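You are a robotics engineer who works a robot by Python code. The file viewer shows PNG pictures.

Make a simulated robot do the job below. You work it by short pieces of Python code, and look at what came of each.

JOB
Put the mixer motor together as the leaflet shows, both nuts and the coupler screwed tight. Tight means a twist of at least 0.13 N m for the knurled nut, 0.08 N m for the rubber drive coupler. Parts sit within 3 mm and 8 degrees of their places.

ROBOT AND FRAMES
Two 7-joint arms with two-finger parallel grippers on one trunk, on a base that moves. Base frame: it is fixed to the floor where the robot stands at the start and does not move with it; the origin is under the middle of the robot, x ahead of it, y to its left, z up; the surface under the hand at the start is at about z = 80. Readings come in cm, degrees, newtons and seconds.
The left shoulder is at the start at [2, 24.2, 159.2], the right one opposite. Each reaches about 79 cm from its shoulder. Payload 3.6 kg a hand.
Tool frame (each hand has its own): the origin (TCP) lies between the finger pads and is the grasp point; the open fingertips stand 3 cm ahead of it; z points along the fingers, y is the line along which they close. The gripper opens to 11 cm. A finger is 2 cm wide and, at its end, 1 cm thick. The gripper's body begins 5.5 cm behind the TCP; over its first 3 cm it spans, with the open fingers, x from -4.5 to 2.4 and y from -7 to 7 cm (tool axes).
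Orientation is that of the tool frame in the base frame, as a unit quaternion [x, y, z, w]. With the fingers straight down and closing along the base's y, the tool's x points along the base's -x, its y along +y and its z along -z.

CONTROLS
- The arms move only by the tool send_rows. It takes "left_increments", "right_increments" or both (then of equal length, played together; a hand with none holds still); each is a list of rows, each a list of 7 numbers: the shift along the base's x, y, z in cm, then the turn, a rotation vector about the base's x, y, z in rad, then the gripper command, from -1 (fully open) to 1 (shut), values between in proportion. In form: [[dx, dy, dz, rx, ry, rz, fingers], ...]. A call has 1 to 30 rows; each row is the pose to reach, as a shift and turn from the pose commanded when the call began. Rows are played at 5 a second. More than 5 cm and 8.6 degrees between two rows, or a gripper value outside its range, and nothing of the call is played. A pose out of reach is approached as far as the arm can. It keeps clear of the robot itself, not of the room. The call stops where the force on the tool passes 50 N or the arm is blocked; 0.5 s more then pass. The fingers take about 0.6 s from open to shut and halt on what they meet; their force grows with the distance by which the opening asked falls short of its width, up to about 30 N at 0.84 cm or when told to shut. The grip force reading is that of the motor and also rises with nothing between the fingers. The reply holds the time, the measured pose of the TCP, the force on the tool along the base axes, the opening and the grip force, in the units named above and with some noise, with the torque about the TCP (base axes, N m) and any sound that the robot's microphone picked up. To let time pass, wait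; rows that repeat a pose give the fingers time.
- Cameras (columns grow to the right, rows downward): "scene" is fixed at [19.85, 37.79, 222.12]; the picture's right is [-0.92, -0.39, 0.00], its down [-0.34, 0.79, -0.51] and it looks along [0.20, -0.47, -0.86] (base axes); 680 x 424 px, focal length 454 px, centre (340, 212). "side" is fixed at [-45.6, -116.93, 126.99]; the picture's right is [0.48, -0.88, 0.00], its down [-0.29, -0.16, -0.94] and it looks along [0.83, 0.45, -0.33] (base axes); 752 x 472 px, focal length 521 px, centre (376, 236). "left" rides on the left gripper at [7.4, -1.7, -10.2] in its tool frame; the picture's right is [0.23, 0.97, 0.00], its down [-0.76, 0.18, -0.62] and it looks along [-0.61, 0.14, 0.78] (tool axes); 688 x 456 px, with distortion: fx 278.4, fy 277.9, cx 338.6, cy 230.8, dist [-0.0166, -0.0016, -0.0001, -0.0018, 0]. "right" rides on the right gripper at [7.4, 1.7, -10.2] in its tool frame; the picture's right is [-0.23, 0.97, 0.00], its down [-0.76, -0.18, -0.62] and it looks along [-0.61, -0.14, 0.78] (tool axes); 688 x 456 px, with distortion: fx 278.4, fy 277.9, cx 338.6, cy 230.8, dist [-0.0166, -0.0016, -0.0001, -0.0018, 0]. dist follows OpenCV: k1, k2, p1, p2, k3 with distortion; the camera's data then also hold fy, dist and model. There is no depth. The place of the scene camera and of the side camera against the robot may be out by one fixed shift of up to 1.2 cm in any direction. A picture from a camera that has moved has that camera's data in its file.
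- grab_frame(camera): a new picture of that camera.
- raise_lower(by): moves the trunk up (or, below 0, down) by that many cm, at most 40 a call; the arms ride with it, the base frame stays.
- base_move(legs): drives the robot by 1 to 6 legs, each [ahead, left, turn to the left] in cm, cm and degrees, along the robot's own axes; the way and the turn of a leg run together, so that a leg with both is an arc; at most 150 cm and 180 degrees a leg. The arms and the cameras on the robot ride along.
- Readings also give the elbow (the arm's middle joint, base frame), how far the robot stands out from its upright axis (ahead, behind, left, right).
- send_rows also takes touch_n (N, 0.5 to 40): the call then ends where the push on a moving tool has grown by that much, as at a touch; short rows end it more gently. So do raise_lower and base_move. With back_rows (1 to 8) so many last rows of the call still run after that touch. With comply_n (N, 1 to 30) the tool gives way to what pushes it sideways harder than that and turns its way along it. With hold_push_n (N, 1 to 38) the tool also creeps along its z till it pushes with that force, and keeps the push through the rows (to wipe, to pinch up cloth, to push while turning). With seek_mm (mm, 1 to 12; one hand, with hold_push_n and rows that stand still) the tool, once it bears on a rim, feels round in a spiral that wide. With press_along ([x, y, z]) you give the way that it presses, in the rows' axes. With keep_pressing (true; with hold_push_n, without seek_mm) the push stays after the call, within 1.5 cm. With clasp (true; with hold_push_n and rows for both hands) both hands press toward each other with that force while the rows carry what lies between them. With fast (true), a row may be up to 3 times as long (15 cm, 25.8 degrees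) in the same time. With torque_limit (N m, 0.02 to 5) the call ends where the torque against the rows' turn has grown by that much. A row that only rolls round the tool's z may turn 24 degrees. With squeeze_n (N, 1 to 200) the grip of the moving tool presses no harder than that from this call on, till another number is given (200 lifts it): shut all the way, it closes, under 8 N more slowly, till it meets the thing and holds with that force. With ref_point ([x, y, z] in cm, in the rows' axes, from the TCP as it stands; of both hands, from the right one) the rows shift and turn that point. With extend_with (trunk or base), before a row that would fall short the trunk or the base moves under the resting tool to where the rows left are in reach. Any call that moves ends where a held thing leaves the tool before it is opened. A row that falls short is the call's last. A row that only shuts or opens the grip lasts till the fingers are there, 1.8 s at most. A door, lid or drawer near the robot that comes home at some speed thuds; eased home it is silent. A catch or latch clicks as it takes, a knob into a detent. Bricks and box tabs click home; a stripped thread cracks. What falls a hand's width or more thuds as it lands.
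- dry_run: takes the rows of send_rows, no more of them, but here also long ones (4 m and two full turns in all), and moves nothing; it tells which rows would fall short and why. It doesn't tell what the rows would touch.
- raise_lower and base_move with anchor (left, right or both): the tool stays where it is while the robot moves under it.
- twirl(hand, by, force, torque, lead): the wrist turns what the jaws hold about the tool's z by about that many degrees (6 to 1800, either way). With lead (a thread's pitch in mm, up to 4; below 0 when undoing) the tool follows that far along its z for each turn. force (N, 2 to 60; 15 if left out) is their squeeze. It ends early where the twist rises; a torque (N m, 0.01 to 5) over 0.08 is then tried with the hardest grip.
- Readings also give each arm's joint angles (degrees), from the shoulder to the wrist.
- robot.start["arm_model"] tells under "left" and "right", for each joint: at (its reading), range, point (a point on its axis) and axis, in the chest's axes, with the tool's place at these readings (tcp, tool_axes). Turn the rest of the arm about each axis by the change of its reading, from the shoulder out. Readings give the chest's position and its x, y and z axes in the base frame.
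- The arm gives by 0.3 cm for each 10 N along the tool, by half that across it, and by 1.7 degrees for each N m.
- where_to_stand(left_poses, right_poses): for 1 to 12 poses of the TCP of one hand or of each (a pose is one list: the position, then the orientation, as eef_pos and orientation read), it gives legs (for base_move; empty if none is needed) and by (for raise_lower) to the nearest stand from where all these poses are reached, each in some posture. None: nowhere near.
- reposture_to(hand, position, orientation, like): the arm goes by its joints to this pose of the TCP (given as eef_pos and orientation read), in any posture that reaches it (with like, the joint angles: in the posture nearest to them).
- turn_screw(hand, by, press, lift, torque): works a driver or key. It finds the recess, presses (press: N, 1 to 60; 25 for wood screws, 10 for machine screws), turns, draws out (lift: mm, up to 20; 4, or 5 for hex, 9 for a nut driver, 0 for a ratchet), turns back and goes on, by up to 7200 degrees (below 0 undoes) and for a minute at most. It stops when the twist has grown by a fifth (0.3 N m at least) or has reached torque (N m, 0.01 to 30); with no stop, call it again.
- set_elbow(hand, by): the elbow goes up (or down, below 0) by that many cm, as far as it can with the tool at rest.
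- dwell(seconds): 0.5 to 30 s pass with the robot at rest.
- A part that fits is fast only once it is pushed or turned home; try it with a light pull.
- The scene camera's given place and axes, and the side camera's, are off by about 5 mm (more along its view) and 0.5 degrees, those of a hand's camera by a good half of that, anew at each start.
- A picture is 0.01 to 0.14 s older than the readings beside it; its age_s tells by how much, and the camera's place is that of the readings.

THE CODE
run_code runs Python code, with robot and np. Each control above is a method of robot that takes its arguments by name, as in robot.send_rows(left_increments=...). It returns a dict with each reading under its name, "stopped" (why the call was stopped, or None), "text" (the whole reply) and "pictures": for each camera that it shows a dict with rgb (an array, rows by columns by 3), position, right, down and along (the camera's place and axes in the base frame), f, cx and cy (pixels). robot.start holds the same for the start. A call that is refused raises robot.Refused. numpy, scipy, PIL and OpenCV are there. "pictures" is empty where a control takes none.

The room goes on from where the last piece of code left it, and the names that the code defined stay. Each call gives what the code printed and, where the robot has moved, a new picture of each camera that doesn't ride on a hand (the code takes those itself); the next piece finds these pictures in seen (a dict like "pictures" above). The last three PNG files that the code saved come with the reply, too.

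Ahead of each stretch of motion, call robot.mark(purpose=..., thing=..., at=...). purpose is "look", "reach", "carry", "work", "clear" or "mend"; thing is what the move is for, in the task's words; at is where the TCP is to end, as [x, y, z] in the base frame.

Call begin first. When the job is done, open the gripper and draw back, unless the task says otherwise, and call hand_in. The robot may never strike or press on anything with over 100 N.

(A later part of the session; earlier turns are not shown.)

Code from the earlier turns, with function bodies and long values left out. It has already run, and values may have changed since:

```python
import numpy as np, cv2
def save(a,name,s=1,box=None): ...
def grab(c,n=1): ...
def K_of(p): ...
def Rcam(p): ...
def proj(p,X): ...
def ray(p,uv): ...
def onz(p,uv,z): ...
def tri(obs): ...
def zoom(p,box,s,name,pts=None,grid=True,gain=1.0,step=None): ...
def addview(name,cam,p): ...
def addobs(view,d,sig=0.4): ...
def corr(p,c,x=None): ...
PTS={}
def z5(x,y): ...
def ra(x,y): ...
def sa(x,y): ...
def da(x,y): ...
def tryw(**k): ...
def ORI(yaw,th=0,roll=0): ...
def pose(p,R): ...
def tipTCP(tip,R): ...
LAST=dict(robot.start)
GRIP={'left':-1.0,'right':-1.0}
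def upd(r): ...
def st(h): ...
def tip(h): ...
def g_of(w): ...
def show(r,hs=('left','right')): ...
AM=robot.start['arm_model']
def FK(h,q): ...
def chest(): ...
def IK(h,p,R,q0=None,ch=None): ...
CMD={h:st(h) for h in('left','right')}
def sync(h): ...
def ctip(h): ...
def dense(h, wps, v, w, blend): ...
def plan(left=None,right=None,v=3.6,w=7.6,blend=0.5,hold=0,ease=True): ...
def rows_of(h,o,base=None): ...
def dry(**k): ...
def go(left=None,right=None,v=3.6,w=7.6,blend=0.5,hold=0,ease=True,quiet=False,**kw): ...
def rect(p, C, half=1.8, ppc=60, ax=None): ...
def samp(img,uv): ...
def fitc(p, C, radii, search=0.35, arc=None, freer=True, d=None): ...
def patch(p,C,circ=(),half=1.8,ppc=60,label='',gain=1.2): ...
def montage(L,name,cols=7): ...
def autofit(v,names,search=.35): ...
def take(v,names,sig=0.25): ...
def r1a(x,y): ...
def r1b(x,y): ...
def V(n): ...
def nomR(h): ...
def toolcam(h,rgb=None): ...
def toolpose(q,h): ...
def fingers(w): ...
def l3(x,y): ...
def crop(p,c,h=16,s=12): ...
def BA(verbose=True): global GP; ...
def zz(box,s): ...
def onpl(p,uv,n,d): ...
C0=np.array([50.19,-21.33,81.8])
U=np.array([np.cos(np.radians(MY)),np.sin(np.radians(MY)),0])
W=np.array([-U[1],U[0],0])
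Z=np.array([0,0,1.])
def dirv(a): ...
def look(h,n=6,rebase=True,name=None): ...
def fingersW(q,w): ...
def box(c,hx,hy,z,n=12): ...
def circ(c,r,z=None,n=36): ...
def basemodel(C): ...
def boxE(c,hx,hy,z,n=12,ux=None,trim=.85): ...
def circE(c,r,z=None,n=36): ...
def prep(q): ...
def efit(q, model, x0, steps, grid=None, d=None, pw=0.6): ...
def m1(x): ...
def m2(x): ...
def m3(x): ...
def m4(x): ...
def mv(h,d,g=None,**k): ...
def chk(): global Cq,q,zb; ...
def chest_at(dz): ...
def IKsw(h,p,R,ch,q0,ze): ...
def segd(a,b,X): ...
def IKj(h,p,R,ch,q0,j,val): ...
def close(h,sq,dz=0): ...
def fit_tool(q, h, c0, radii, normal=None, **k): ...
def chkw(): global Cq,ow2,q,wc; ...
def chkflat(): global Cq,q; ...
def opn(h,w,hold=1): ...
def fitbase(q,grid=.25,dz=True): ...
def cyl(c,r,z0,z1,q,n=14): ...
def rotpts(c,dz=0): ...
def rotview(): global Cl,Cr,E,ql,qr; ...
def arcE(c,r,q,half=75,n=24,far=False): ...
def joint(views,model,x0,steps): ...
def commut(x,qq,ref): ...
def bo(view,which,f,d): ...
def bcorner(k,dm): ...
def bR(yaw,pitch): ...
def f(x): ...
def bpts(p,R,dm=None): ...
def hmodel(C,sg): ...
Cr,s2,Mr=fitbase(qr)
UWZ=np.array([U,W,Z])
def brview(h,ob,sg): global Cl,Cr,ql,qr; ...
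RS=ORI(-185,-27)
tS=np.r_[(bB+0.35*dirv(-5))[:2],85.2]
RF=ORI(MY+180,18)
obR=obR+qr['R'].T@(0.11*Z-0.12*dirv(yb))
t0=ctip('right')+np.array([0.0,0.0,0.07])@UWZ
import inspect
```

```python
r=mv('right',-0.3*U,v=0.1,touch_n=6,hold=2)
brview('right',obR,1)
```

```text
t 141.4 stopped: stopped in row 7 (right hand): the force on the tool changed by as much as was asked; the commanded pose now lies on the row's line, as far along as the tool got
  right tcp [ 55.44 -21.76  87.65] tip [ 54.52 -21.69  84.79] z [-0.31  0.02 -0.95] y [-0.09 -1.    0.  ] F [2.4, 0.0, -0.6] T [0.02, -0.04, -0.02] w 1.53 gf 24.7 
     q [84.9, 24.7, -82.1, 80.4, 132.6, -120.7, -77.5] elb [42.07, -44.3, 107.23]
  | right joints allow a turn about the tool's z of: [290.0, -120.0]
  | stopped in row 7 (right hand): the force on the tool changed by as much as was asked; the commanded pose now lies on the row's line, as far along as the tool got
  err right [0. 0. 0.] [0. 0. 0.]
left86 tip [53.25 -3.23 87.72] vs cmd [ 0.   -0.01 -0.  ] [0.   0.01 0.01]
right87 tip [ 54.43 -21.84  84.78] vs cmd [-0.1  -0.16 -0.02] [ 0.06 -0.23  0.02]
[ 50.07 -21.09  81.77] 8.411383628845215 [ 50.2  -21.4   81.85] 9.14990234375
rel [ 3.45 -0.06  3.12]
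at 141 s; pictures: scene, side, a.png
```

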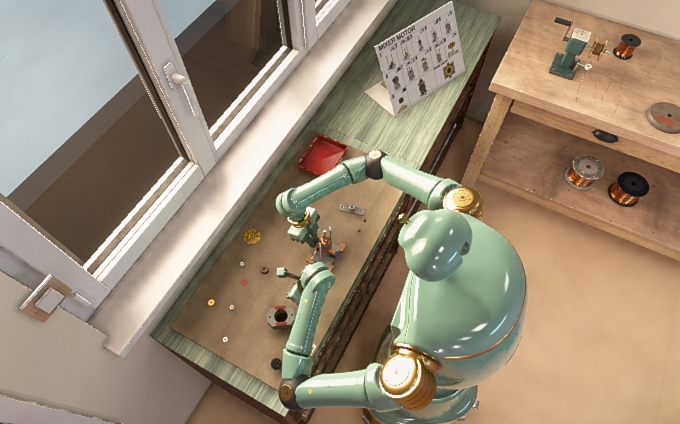

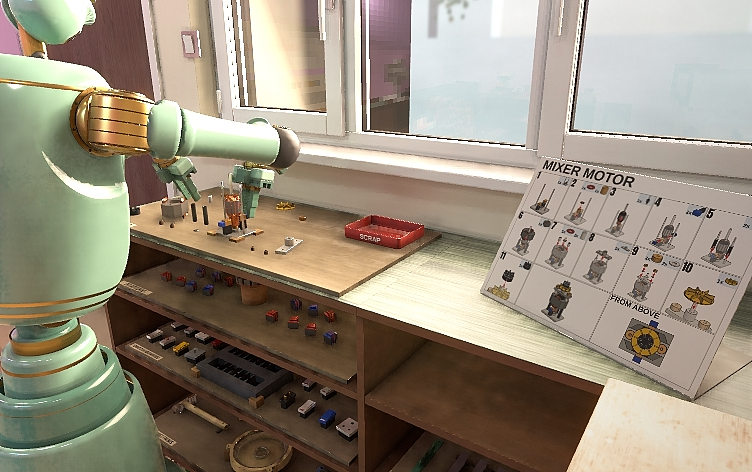

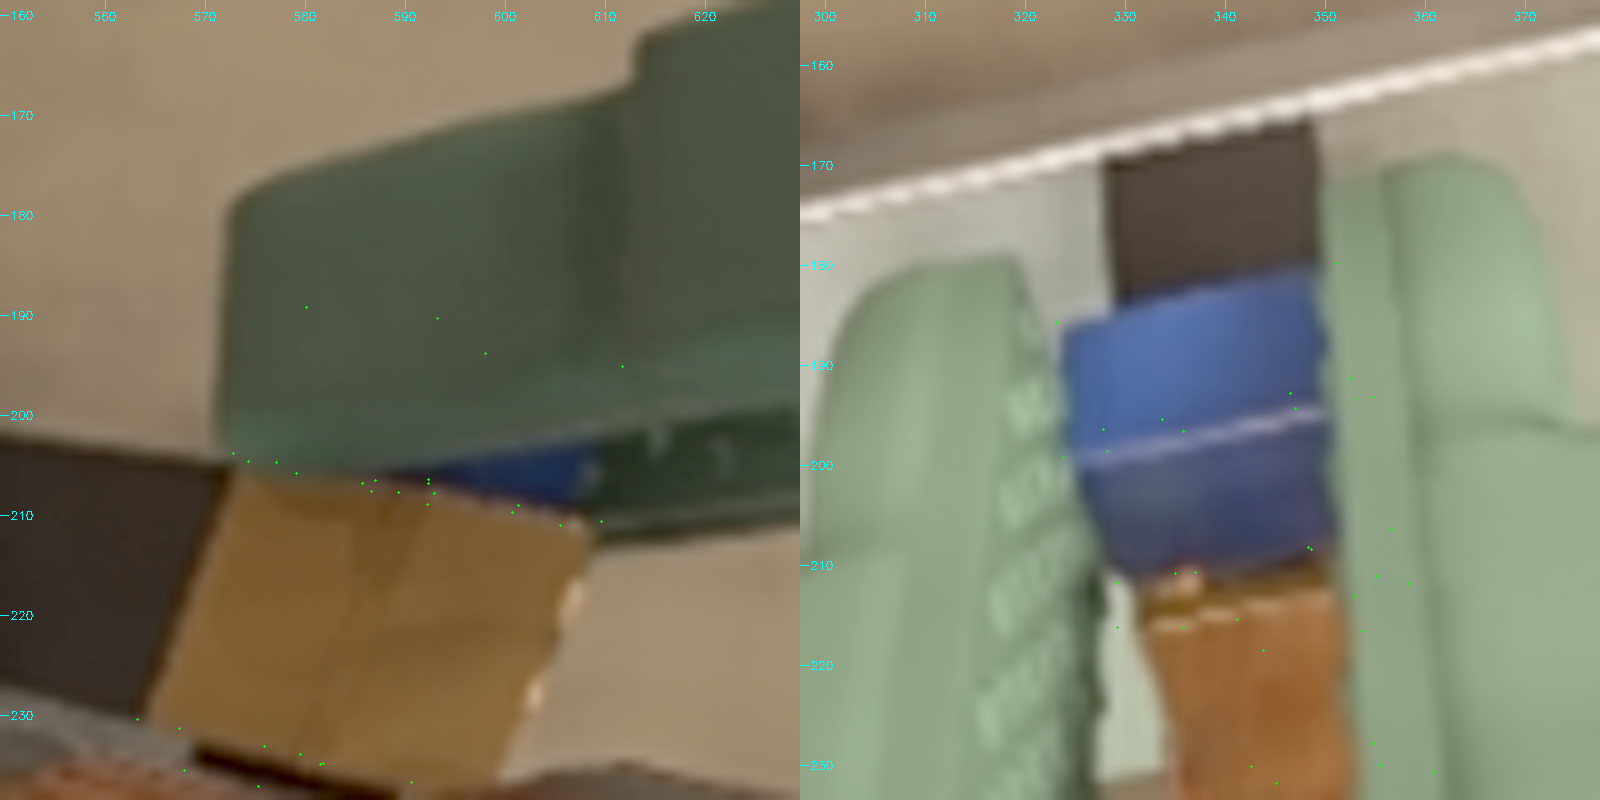

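```python
ql=look('left',12)
c,rs,s=fitc(ql,np.array(PTS['bspB']),[0.29,0.49]); print(c,rs,s, 'tS',tS)
cA,rsA,sA=fitc(ql,np.array(PTS['bspA']),[0.29,0.49]); print(cA,rsA,sA)
montage([patch(ql,c,[(c,rs)],half=2.5,ppc=100),patch(ql,cA,[(cA,rsA)],half=2.5,ppc=100)],'a.png')
save(ql['rgb'],'b.png',2)
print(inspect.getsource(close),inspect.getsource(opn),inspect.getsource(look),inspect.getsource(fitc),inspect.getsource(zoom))
```

```text
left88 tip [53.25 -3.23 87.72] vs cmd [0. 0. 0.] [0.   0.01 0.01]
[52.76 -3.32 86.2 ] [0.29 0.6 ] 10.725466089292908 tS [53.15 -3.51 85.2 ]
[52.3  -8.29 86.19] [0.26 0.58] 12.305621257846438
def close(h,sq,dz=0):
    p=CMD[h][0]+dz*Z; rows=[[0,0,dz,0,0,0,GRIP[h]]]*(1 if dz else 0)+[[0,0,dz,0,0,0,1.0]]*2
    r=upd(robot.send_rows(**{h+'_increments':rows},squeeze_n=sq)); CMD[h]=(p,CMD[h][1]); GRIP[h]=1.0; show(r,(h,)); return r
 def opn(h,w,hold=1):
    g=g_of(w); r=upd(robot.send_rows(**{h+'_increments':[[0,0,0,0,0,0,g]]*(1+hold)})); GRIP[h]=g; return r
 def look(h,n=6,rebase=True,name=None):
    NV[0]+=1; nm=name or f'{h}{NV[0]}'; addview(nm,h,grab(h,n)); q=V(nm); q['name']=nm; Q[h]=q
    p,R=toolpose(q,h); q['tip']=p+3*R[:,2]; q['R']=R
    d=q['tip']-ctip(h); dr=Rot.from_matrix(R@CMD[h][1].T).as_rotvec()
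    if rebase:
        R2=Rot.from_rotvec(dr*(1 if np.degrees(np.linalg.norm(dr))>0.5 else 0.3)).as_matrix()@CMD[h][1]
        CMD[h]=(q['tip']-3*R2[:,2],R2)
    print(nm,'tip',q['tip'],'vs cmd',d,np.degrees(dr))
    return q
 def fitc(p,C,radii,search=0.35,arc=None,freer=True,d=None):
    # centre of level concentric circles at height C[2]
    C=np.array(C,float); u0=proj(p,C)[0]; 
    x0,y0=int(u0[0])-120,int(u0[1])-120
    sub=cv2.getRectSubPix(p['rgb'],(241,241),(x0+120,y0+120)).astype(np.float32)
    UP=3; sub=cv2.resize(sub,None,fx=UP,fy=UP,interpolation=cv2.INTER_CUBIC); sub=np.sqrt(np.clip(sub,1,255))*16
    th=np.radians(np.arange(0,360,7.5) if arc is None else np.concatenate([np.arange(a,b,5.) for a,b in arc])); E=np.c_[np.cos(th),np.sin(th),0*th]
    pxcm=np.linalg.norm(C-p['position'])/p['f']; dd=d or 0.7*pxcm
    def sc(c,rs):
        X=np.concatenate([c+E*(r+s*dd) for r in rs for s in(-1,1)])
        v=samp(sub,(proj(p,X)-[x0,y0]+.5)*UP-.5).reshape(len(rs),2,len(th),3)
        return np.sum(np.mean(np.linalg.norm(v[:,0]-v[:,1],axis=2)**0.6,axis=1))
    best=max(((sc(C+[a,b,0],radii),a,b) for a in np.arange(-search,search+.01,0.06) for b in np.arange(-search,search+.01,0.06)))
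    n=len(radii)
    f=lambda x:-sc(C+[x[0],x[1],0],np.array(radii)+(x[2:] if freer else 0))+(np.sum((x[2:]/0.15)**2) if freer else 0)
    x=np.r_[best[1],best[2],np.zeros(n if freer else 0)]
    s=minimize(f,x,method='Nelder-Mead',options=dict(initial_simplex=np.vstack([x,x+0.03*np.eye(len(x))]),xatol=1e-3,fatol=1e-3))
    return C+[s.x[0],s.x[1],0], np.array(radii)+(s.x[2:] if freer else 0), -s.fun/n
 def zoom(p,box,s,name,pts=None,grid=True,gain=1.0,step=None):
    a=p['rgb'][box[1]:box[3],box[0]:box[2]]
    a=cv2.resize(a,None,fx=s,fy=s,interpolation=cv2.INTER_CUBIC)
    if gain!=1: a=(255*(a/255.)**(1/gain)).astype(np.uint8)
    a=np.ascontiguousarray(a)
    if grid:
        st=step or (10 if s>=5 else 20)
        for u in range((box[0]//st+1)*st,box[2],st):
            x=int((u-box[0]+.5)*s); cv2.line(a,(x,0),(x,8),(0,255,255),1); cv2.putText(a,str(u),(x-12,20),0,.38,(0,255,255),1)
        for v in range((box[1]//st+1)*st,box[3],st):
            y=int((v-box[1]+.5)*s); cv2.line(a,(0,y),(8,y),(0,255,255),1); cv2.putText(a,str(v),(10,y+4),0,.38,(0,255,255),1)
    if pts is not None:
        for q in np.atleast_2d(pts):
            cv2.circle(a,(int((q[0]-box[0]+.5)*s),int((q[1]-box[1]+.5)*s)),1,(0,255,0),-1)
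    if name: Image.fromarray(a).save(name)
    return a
at 141 s; pictures: a.png, b.png
```

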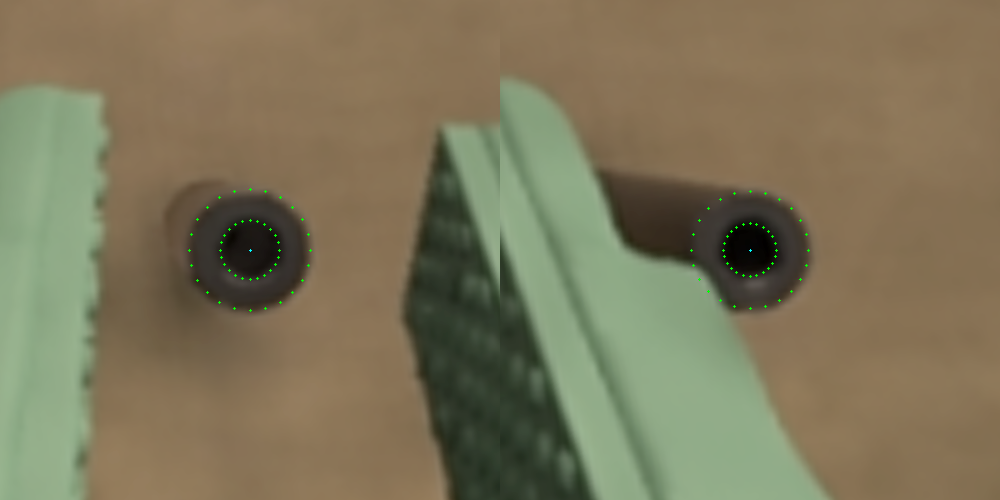

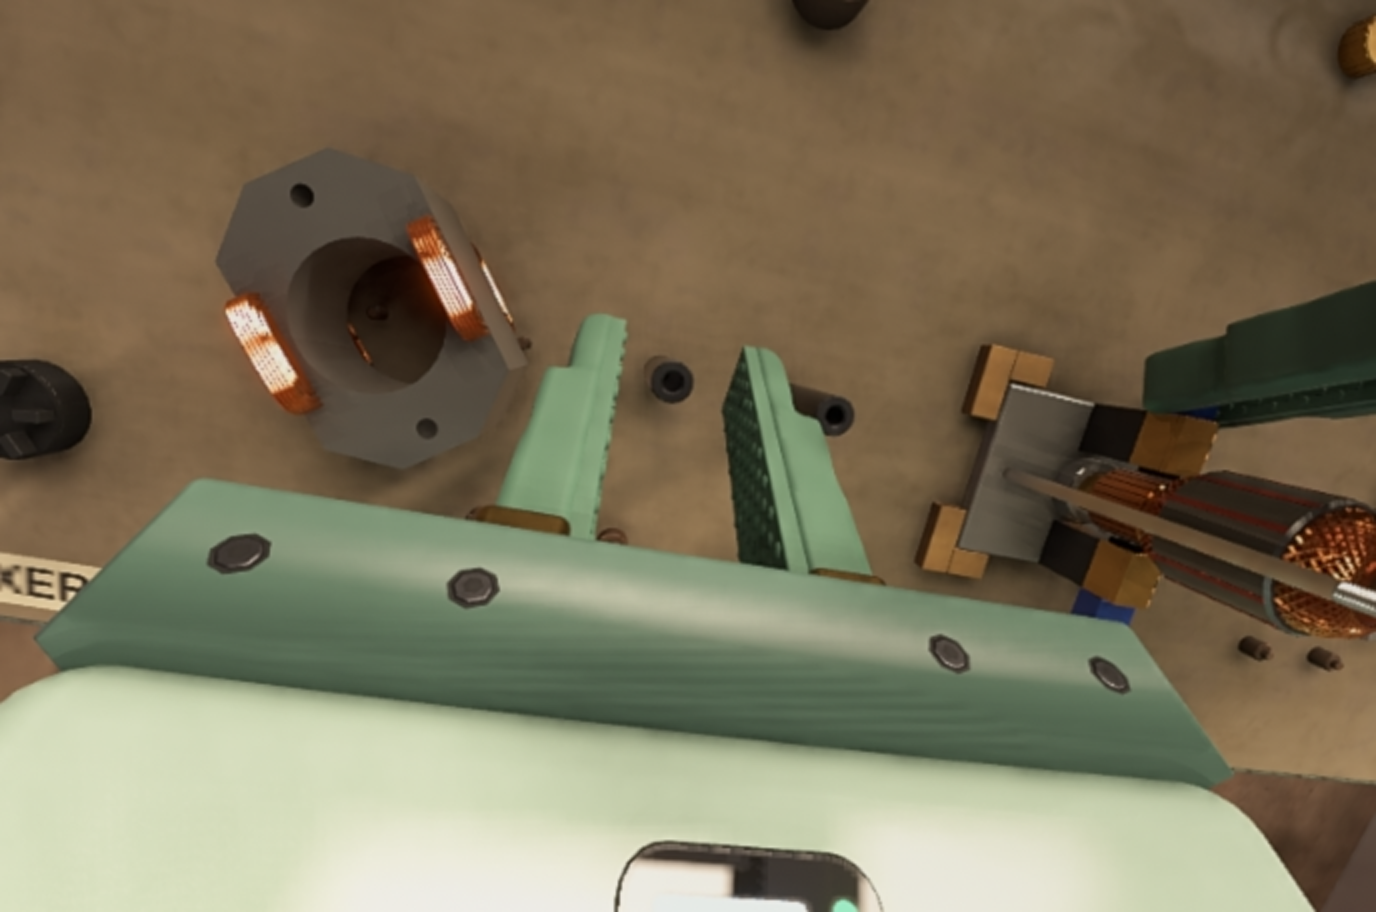

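```python
PTS['bspB']=c.copy(); PTS['bspA']=cA.copy()
tS=c+0.35*dirv(175)*-1; tS[2]=85.2; print(tS)
tw=np.array([61.5,-20.0,92.5])
robot.mark(purpose='clear', thing='carbon brush', at=list(tipTCP(tw,RF)))
opn('right',2.5)
t0=ctip('right')
robot.mark(purpose='reach', thing='long black spacer', at=list(tipTCP(tS,RS)))
r=go(left=[(tS,RS,None)],right=[(t0+1.5*U+1.5*Z,RF,None),(tw,RF,g_of(2.8))],v=2.6)
ql=look('left',10); qr=look('right',10)
c,rs,s=fitc(ql,np.array(PTS['bspB']),[0.29,0.6]); print(c,rs,s,(c-ql['tip'])@ql['R'])
save(ql['rgb'],'a.png',1); save(qr['rgb'],'b.png',2)
```

```text
[53.11 -3.35 85.2 ]
t 144.1 stopped: None
  left tcp [51.85 -3.42 87.92] tip [53.19 -3.53 85.24] z [ 0.45 -0.04 -0.89] y [-0.09 -1.   -0.  ] F [0.6, 0.3, 0.9] T [0.03, 0.02, 0.0] w 2.85 gf 0.0 
     q [60.4, 23.1, -66.7, 118.6, 78.0, -128.3, -64.8] elb [36.91, 24.26, 96.47]
  right tcp [ 62.4  -19.83  95.39] tip [ 61.47 -19.74  92.54] z [-0.31  0.03 -0.95] y [-0.08 -1.   -0.  ] F [0.0, 0.0, 0.1] T [-0.02, -0.03, 0.0] w 2.73 gf 0.0 
     q [95.8, 11.6, -82.0, 53.2, 144.6, -132.9, -83.0] elb [44.64, -37.16, 112.4]
  | left joints allow a turn about the tool's z of: [110.0, -230.0]
  | right joints allow a turn about the tool's z of: [270.0, -110.0]
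  err left [ 0.1  -0.19  0.05] [0.13 0.26 0.08]
  err right [-0.02  0.25  0.04] [0.29 0.18 0.37]
left89 tip [53.05 -3.53 85.25] vs cmd [-0.06 -0.18  0.05] [ 0.09  0.26 -0.01]
right90 tip [ 61.38 -19.71  92.78] vs cmd [-0.12  0.29  0.28] [0.32 0.18 0.42]
[52.7  -3.49 86.2 ] [0.3  0.61] 11.590590878824605 [ 0.11 -0.01 -1.  ]
at 144 s; pictures: scene, side, a.png, b.png
```

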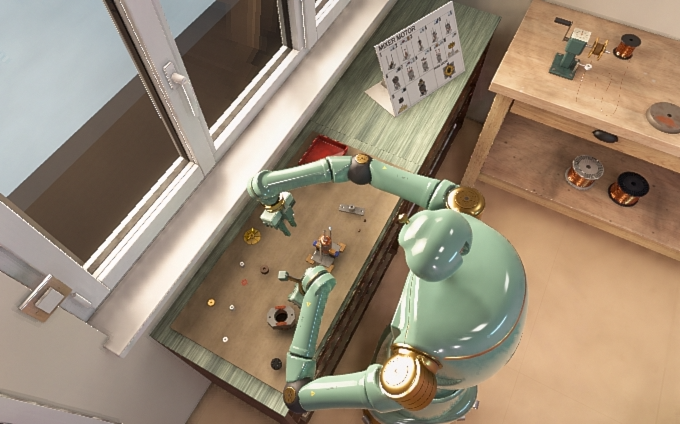

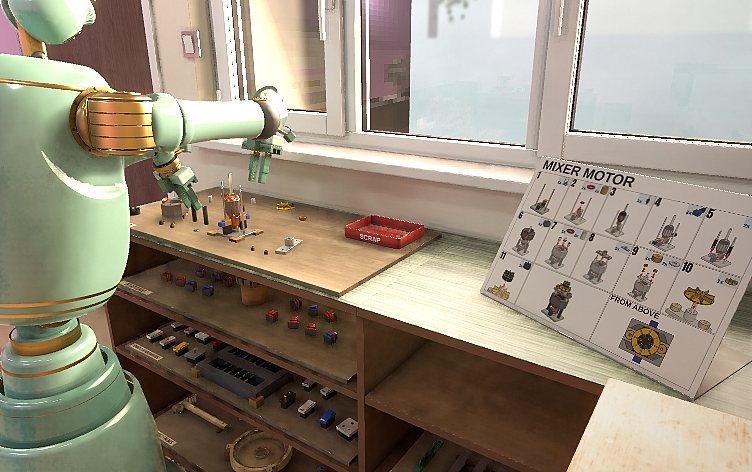

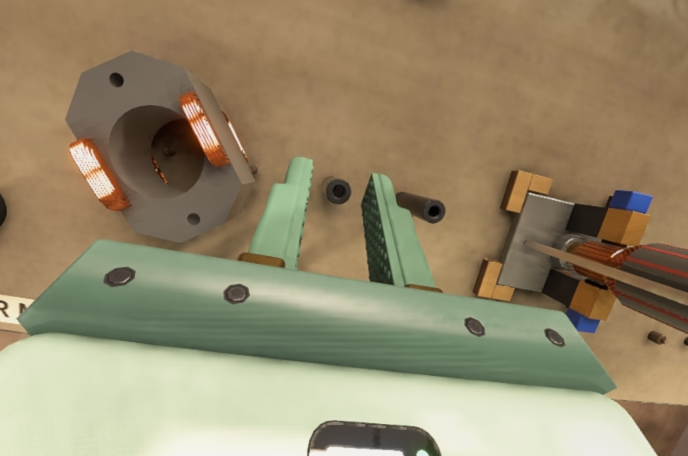

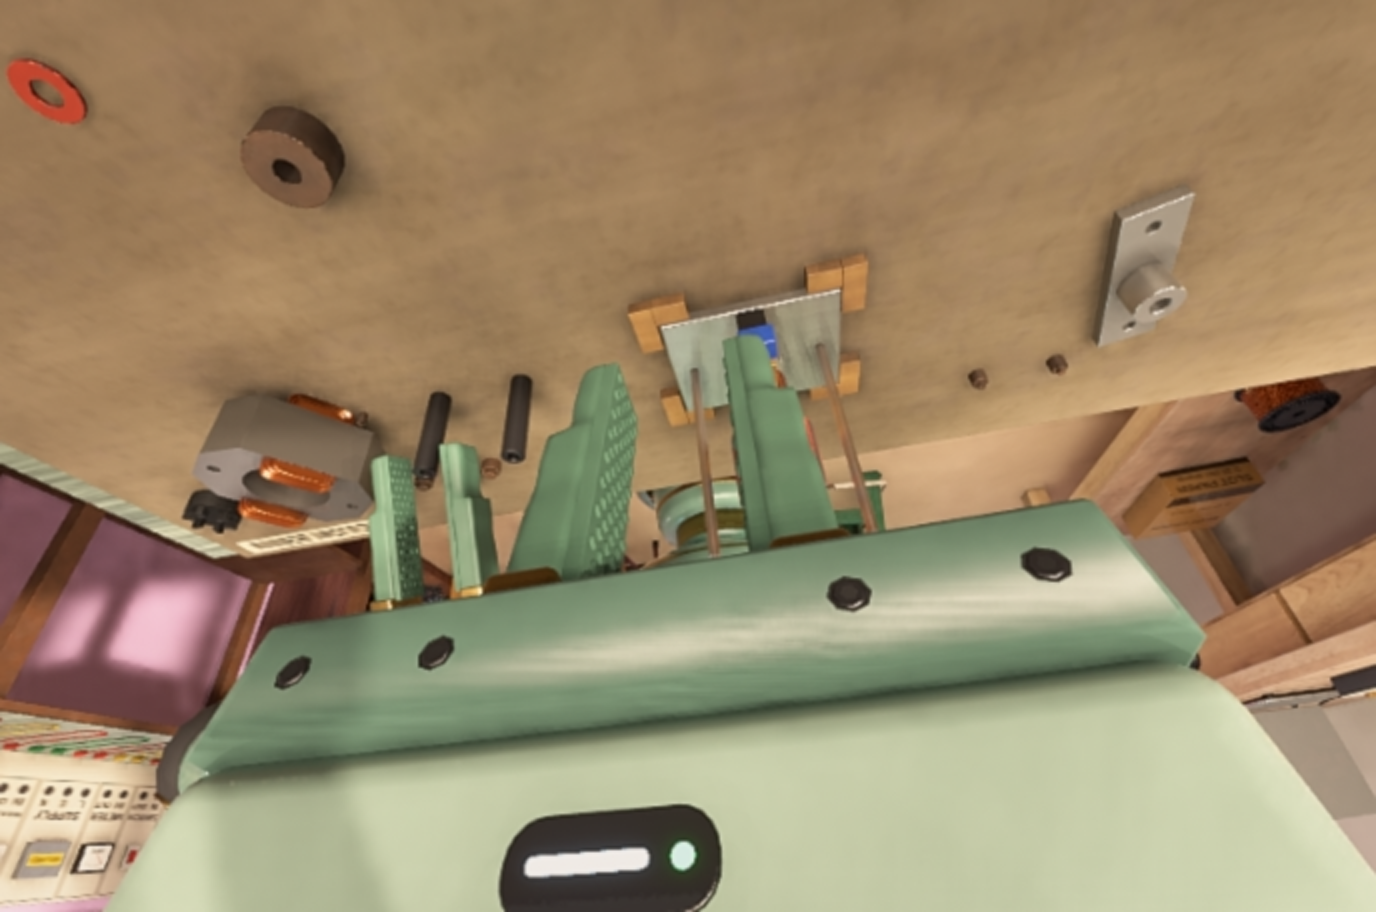

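```python
def grip(h,d,sq,n=1):
    d=np.array(d,float); rows=[[*(d*(k+1)/n),0,0,0,GRIP[h]] for k in range(n)]+[[*d,0,0,0,1.0]]*2
    r=upd(robot.send_rows(**{h+'_increments':rows},squeeze_n=sq)); CMD[h]=(CMD[h][0]+d,CMD[h][1]); GRIP[h]=1.0; show(r,(h,)); return r
r=grip('left',0.13*dirv(175)-0.6*Z,15,2)
ql=look('left',12)
c,rs,s=fitc(ql,np.r_[c[:2],86.2],[0.29,0.6]); obS=(c-ql['tip'])@ql['R']; print(c,rs,s,obS)
montage([patch(ql,c,[(c,rs)],half=2.5,ppc=100)],'a.png')
rodL=C0+3.4*W; rodR=C0-3.4*W
RL=ORI(-272,-27)
top=np.r_[rodL[:2],95.7+5.05]
tH=top-RL@obS; print(tH)
t0=ctip('left')
wl=[(t0+[0,0,5.5],ORI(-195,-27),None),(np.r_[(t0[:2]*0.55+tH[:2]*0.45),tH[2]-0.5],ORI(-240,-27),None),(tH,RL,None)]
tw2=np.array([63.,-17.5,100.5])
dry(left=wl,right=[(tw2,ORI(175,14),None)])
print(IK('left',tipTCP(tH,RL),RL), IK('left',tipTCP(tH-13.8*Z,RL),RL), AM['left']['range'])
```

```text
t 146.5 stopped: None
  left tcp [51.65 -3.31 87.36] tip [53.02 -3.43 84.69] z [ 0.46 -0.04 -0.89] y [-0.09 -1.    0.  ] F [1.0, 1.0, 2.1] T [0.03, -0.06, 0.03] w 1.19 gf 13.2 
     q [59.5, 23.5, -67.1, 119.1, 75.9, -127.1, -65.3] elb [36.57, 24.34, 96.22]
  | left joints allow a turn about the tool's z of: [110.0, -220.0]
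left91 tip [52.9  -3.45 84.63] vs cmd [-0.02  0.07 -0.02] [-0.23 -0.41  0.12]
[52.71 -3.44 86.2 ] [0.31 0.62] 10.531290000043091 [ 0.55  0.01 -1.48]
[ 50.5  -18.13  99.18]
14 rows; every row is in reach
(array([  69.13,   -0.86,  -43.97,   98.18,  116.41, -137.86, -143.84]), np.float64(0.001250470014851117), array([ 41.25,  11.89, 100.23])) (array([  56.14,    5.19,  -53.1 ,   95.75,   92.46, -112.83, -168.35]), np.float64(0.0017636414496837792), array([37.12, 14.87, 94.05])) [[-66.0, 170.0], [-23.0, 147.0], [-147.0, 147.0], [2.0, 144.0], [-164.0, 164.0], [-164.0, 164.0], [-172.0, 172.0]]
at 146 s; pictures: scene, side, a.png
```

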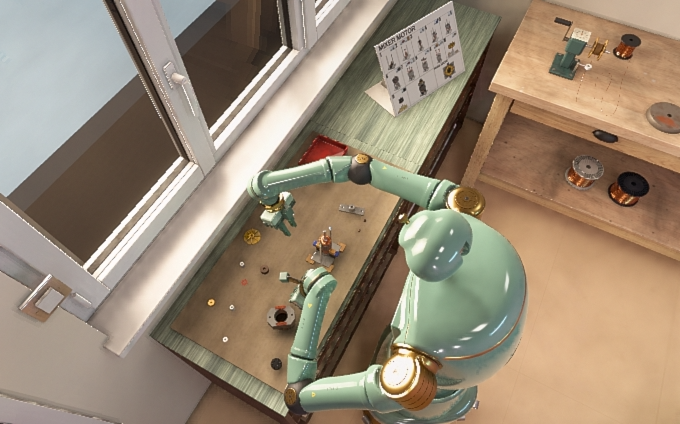

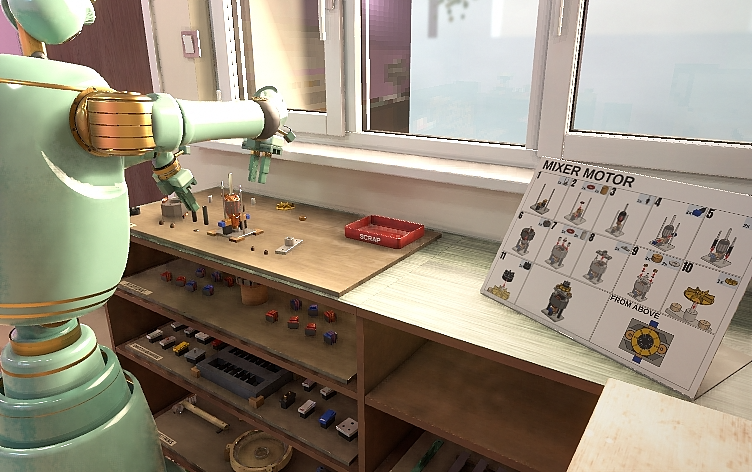

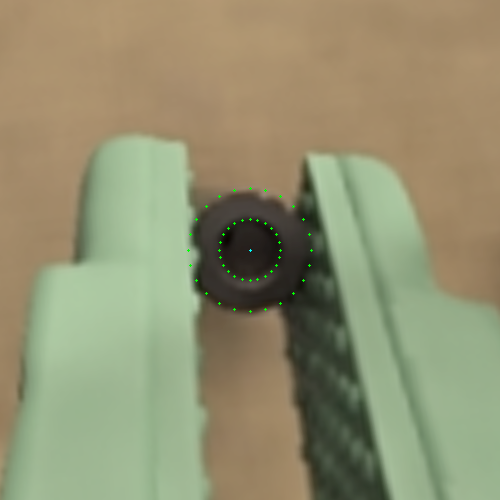

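```python
RL=ORI(-267,-27)
top=np.r_[rodL[:2]+[-0.08,0],95.55+5.05]
tH=top-RL@obS; print(tH)
wl=[(t0+[0,0,5.5],ORI(-192,-27),None),(np.r_[(t0[:2]*0.55+tH[:2]*0.45),tH[2]-0.3],ORI(-235,-27),None),(tH,RL,None)]
robot.mark(purpose='carry', thing='long black spacer', at=list(tipTCP(tH,RL)))
r=go(left=wl,right=[(tw2,ORI(175,14),None)])
ql=look('left',12); qr=look('right',12)
save(ql['rgb'],'a.png',2); save(qr['rgb'],'b.png',2)
```

```text
[ 50.43 -18.13  99.03]
t 149.8 stopped: None
  left tcp [ 50.57 -16.63 101.86] tip [ 50.64 -17.99  99.19] z [ 0.02 -0.45 -0.89] y [-1.   -0.05  0.  ] F [-0.4, 0.5, 0.4] T [0.02, 0.04, -0.03] w 1.19 gf 12.7 
     q [72.7, 2.9, -49.3, 99.9, 112.9, -128.3, -142.7] elb [41.93, 13.72, 101.52]
  right tcp [ 63.77 -17.5  102.99] tip [ 63.04 -17.45 100.08] z [-0.24  0.02 -0.97] y [-0.09 -1.    0.01] F [0.3, 0.4, -0.4] T [-0.01, -0.01, -0.01] w 2.73 gf 0.0 
     q [105.0, 6.0, -82.9, 46.5, 151.4, -138.8, -78.5] elb [45.05, -34.29, 117.66]
  | left joints allow a turn about the tool's z of: [40.0, -360.0]
  | right joints allow a turn about the tool's z of: [260.0, -110.0]
  err left [0.21 0.14 0.15] [ 0.01  0.03 -0.09]
  err right [ 0.05  0.06 -0.42] [-0.3   0.05 -0.28]
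left92 tip [ 50.51 -18.01  99.18] vs cmd [0.08 0.12 0.15] [-0.07 -0.02 -0.11]
right93 tip [ 63.03 -17.46 100.29] vs cmd [ 0.03  0.04 -0.21] [-0.22  0.12 -0.29]
at 150 s; pictures: scene, side, a.png, b.png
```

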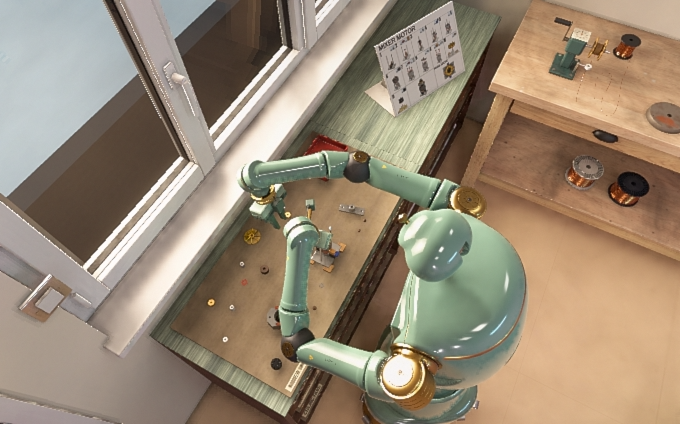

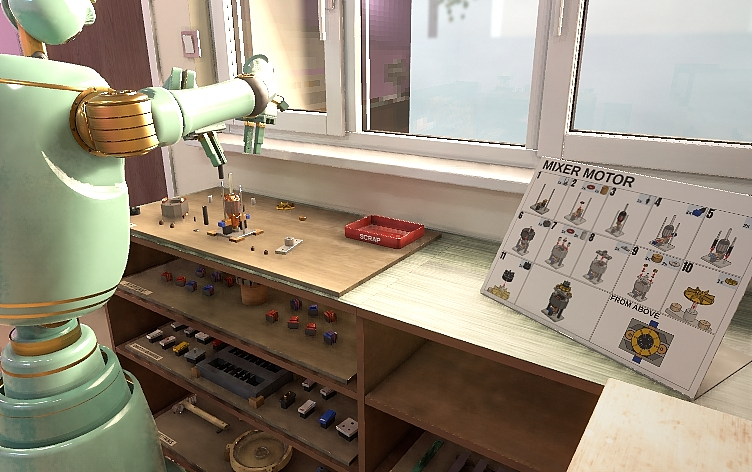

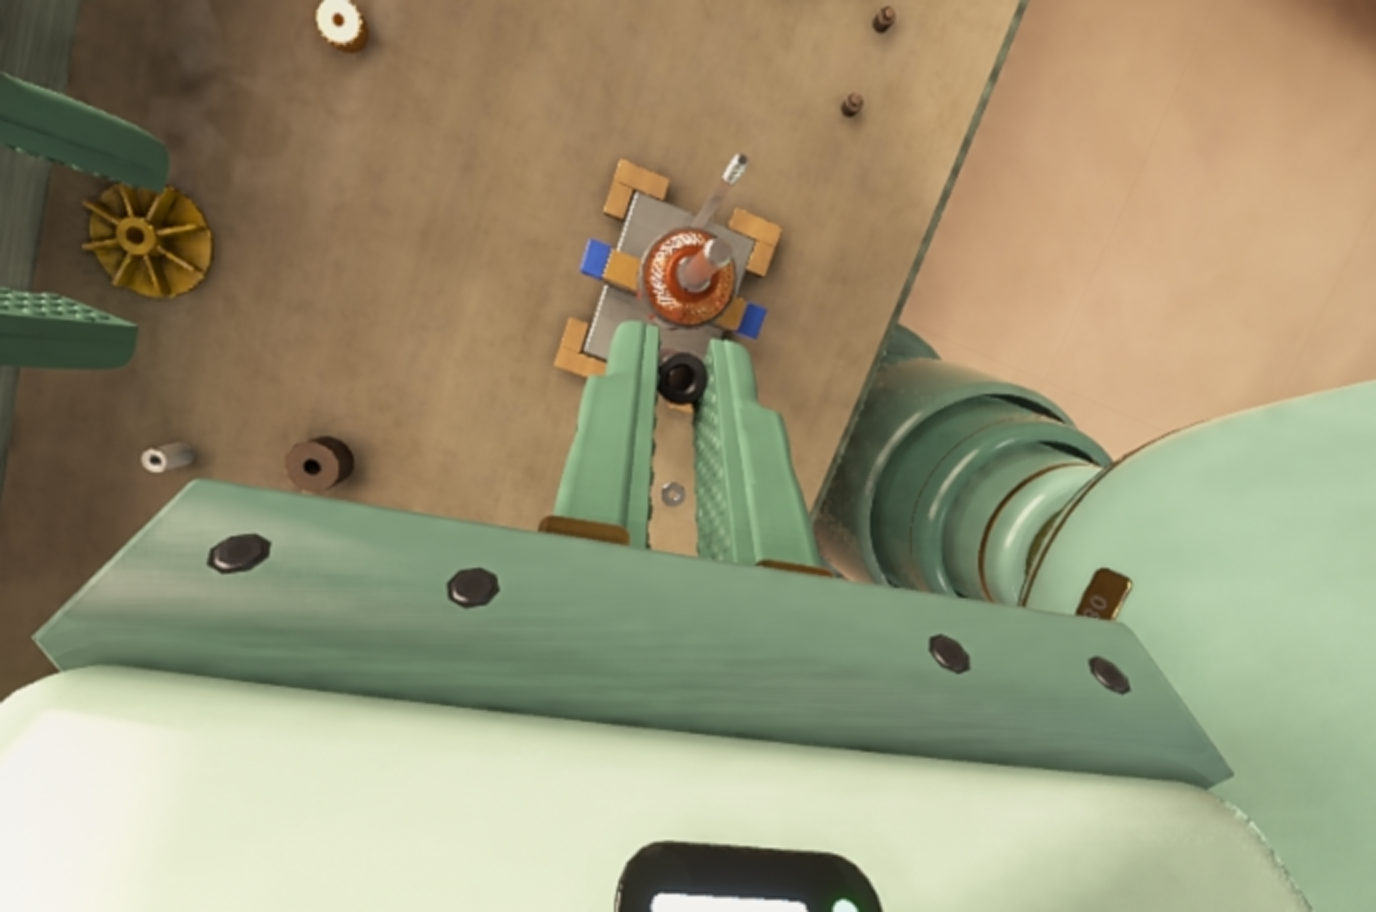

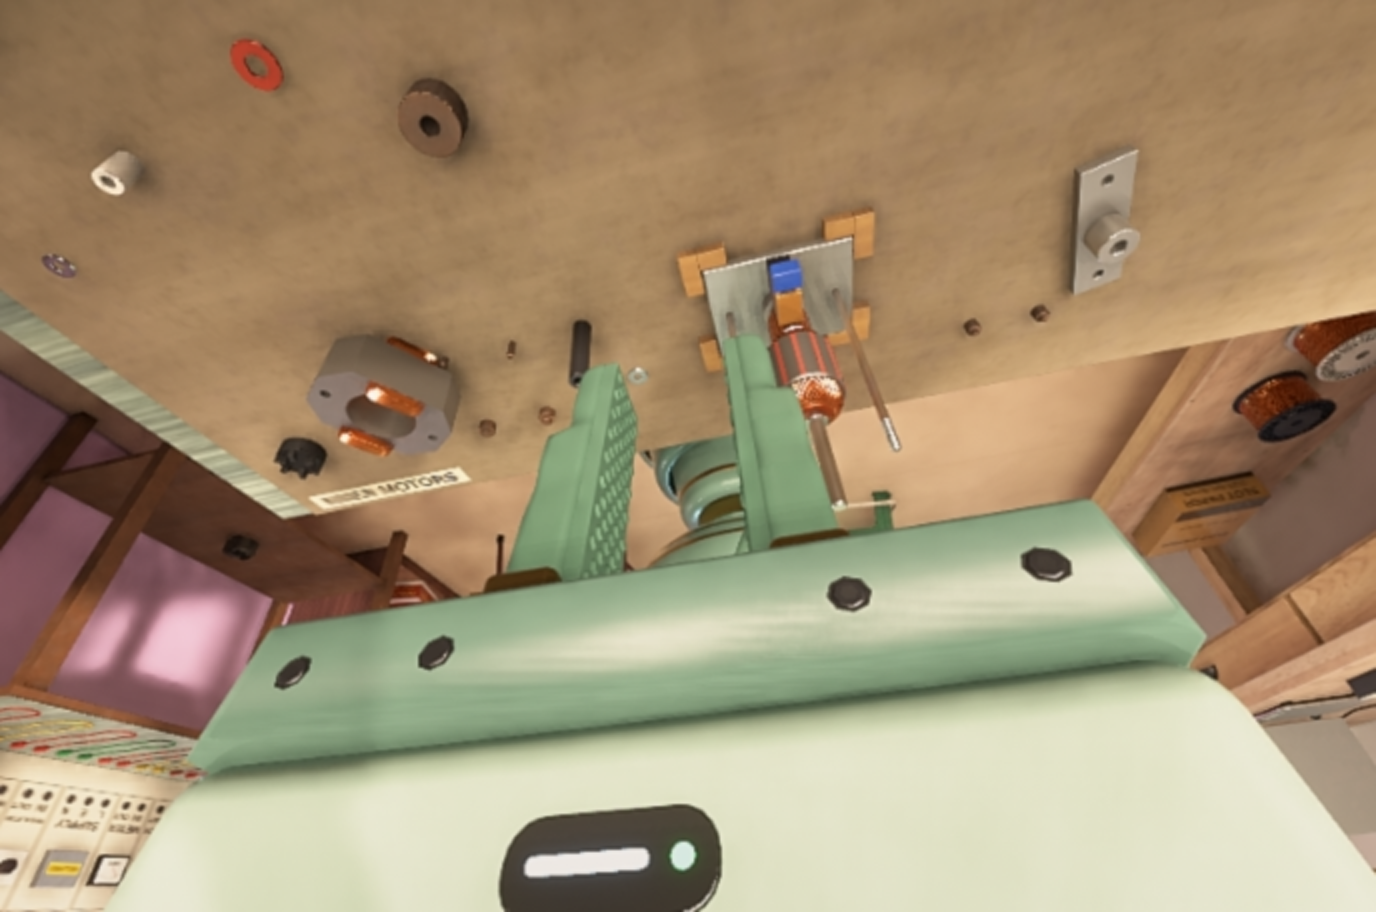

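```python
Cl,s,Ml=fitbase(ql); print(Cl,s)
top=ql['tip']+ql['R']@obS
c,rs,s=fitc(ql,top,[0.3,0.61],search=0.15); print('top pred',top,'fit',c,rs,s)
print('rodL from base',Cl+3.4*W,'rodR',Cl-3.4*W)
def rodpts(C,sg,zs=(81.87,88,92.7,94.7)): return np.array([np.r_[(C+sg*3.4*W)[:2],z+C[2]-81.8] for z in zs])
u=proj(ql,np.r_[(Cl-3.4*W)[:2],94.7])[0].astype(int)
A=[zoom(ql,(u[0]-30,u[1]-20,u[0]+20,u[1]+30),14,None,pts=proj(ql,np.r_[rodpts(Cl,-1),circ(Cl-3.4*W,0.25,94.7+Cl[2]-81.8,12)[:,:3]]),gain=1.2)]
u=proj(ql,c)[0].astype(int)
A.append(zoom(ql,(u[0]-25,u[1]-25,u[0]+25,u[1]+25),14,None,pts=proj(ql,np.r_[rodpts(Cl,1),circ(c,0.6,c[2],24)[:,:3],circ(c,0.3,c[2]-5.05,12)[:,:3]]),gain=2.0))
montage(A,'a.png')
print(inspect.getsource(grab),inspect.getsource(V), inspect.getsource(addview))
```

```text
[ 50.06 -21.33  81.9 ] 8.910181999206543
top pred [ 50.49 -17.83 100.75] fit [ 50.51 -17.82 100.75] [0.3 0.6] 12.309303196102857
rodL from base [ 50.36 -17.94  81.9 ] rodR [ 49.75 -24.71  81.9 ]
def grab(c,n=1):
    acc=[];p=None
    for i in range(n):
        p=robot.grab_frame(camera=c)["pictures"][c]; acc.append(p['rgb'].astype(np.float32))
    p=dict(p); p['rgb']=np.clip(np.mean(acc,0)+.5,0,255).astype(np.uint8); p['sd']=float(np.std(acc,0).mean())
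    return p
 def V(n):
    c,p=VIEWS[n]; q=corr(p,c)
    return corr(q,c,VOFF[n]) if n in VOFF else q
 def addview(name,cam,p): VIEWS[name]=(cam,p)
at 150 s; pictures: a.png
```

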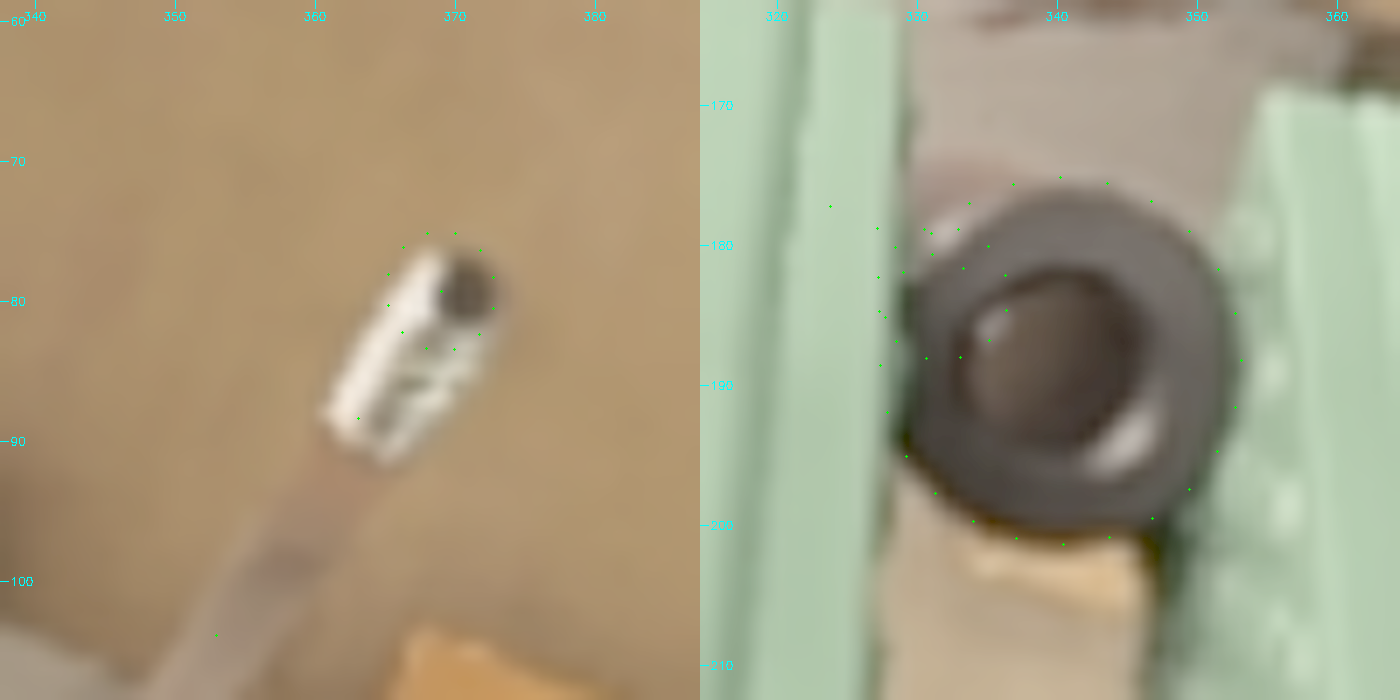

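```python
pR=onz(ql,[370.7,79.3],94.8); print(pR, pR+6.8*W)
d=np.array([-0.19,-0.11,-0.5])
r=go(left=[(ctip('left')+d,None,None)],right=[(np.array([62.5,-12.3,100.3]),ORI(177,14),None)],v=2.2)
def spview(h,ob,sg,name='a.png'):
    global ql,qr,Cl,Cr
    ql=look('left',12); qr=look('right',12)
    Cl,s,Ml=fitbase(ql); Cr,s2,Mr=fitbase(qr); print(Cl,s,Cr,s2)
    qh,Ch,qo,Co=(ql,Cl,qr,Cr) if h=='left' else (qr,Cr,ql,Cl)
    top=qh['tip']+qh['R']@ob; c,rs,s=fitc(qh,top,[0.3,0.61],search=0.12)
    print('top',top,c,'rel rod',c-(Ch+sg*3.4*W))
    A=[]
    u=proj(qh,np.r_[(Ch-sg*3.4*W)[:2],94.7])[0].astype(int)
    A.append(zoom(qh,(u[0]-25,u[1]-25,u[0]+25,u[1]+25),12,None,pts=proj(qh,np.r_[rodpts(Ch,-sg),circ(Ch-sg*3.4*W,0.25,94.7+Ch[2]-81.8,12)[:,:3]]),gain=1.2))
    u=proj(qo,np.r_[(Co+sg*3.4*W)[:2],95.2])[0].astype(int); u=np.clip(u,31,[655,424])
    cc=c-Ch+Co
    A.append(zoom(qo,(u[0]-30,u[1]-30,u[0]+30,u[1]+30),10,None,pts=proj(qo,np.r_[rodpts(Co,sg),circ(cc,0.6,cc[2]-5.05,24)[:,:3],circ(cc,0.6,cc[2]-2.5,24)[:,:3]]),gain=1.5))
    montage(A,name); return c
c=spview('left',obS,1); save(qr['rgb'],'b.png',2)
```

```text
[ 49.65 -24.74  94.8 ] [ 50.26 -17.97  94.8 ]
t 151.1 stopped: None
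  left tcp [ 50.29 -16.79 101.15] tip [ 50.36 -18.15  98.48] z [ 0.02 -0.45 -0.89] y [-1.   -0.05 -0.  ] F [-0.5, -0.4, -0.1] T [-0.01, 0.0, 0.02] w 1.19 gf 13.1 
     q [71.7, 2.8, -49.5, 100.2, 111.7, -127.9, -142.9] elb [41.5, 13.99, 100.97]
  right tcp [ 63.26 -12.37 103.12] tip [ 62.53 -12.34 100.21] z [-0.24  0.01 -0.97] y [-0.06 -1.    0.  ] F [0.5, 0.4, 0.9] T [0.0, 0.02, -0.03] w 2.73 gf 0.1 
     q [105.2, -3.3, -82.0, 37.6, 150.1, -138.9, -79.9] elb [44.3, -29.38, 117.7]
  | left joints allow a turn about the tool's z of: [40.0, -360.0]
  | right joints allow a turn about the tool's z of: [260.0, -70.0]
  err left [ 0.04 -0.03 -0.2 ] [-0.05 -0.    0.12]
  err right [ 0.04 -0.03 -0.09] [-0.17  0.14 -0.33]
left94 tip [ 50.4  -18.23  98.56] vs cmd [ 0.08 -0.11 -0.12] [-0.08 -0.05  0.19]
right95 tip [ 62.45 -12.37 100.18] vs cmd [-0.05 -0.07 -0.12] [-0.21  0.05 -0.43]
[ 50.11 -21.35  81.93] 8.918950080871582 [ 50.21 -21.31  81.95] 7.883906841278076
top [ 50.38 -18.04 100.13] [ 50.39 -18.04 100.13] rel rod [-0.03 -0.07 18.2 ]
at 151 s; pictures: scene, side, a.png, b.png
```

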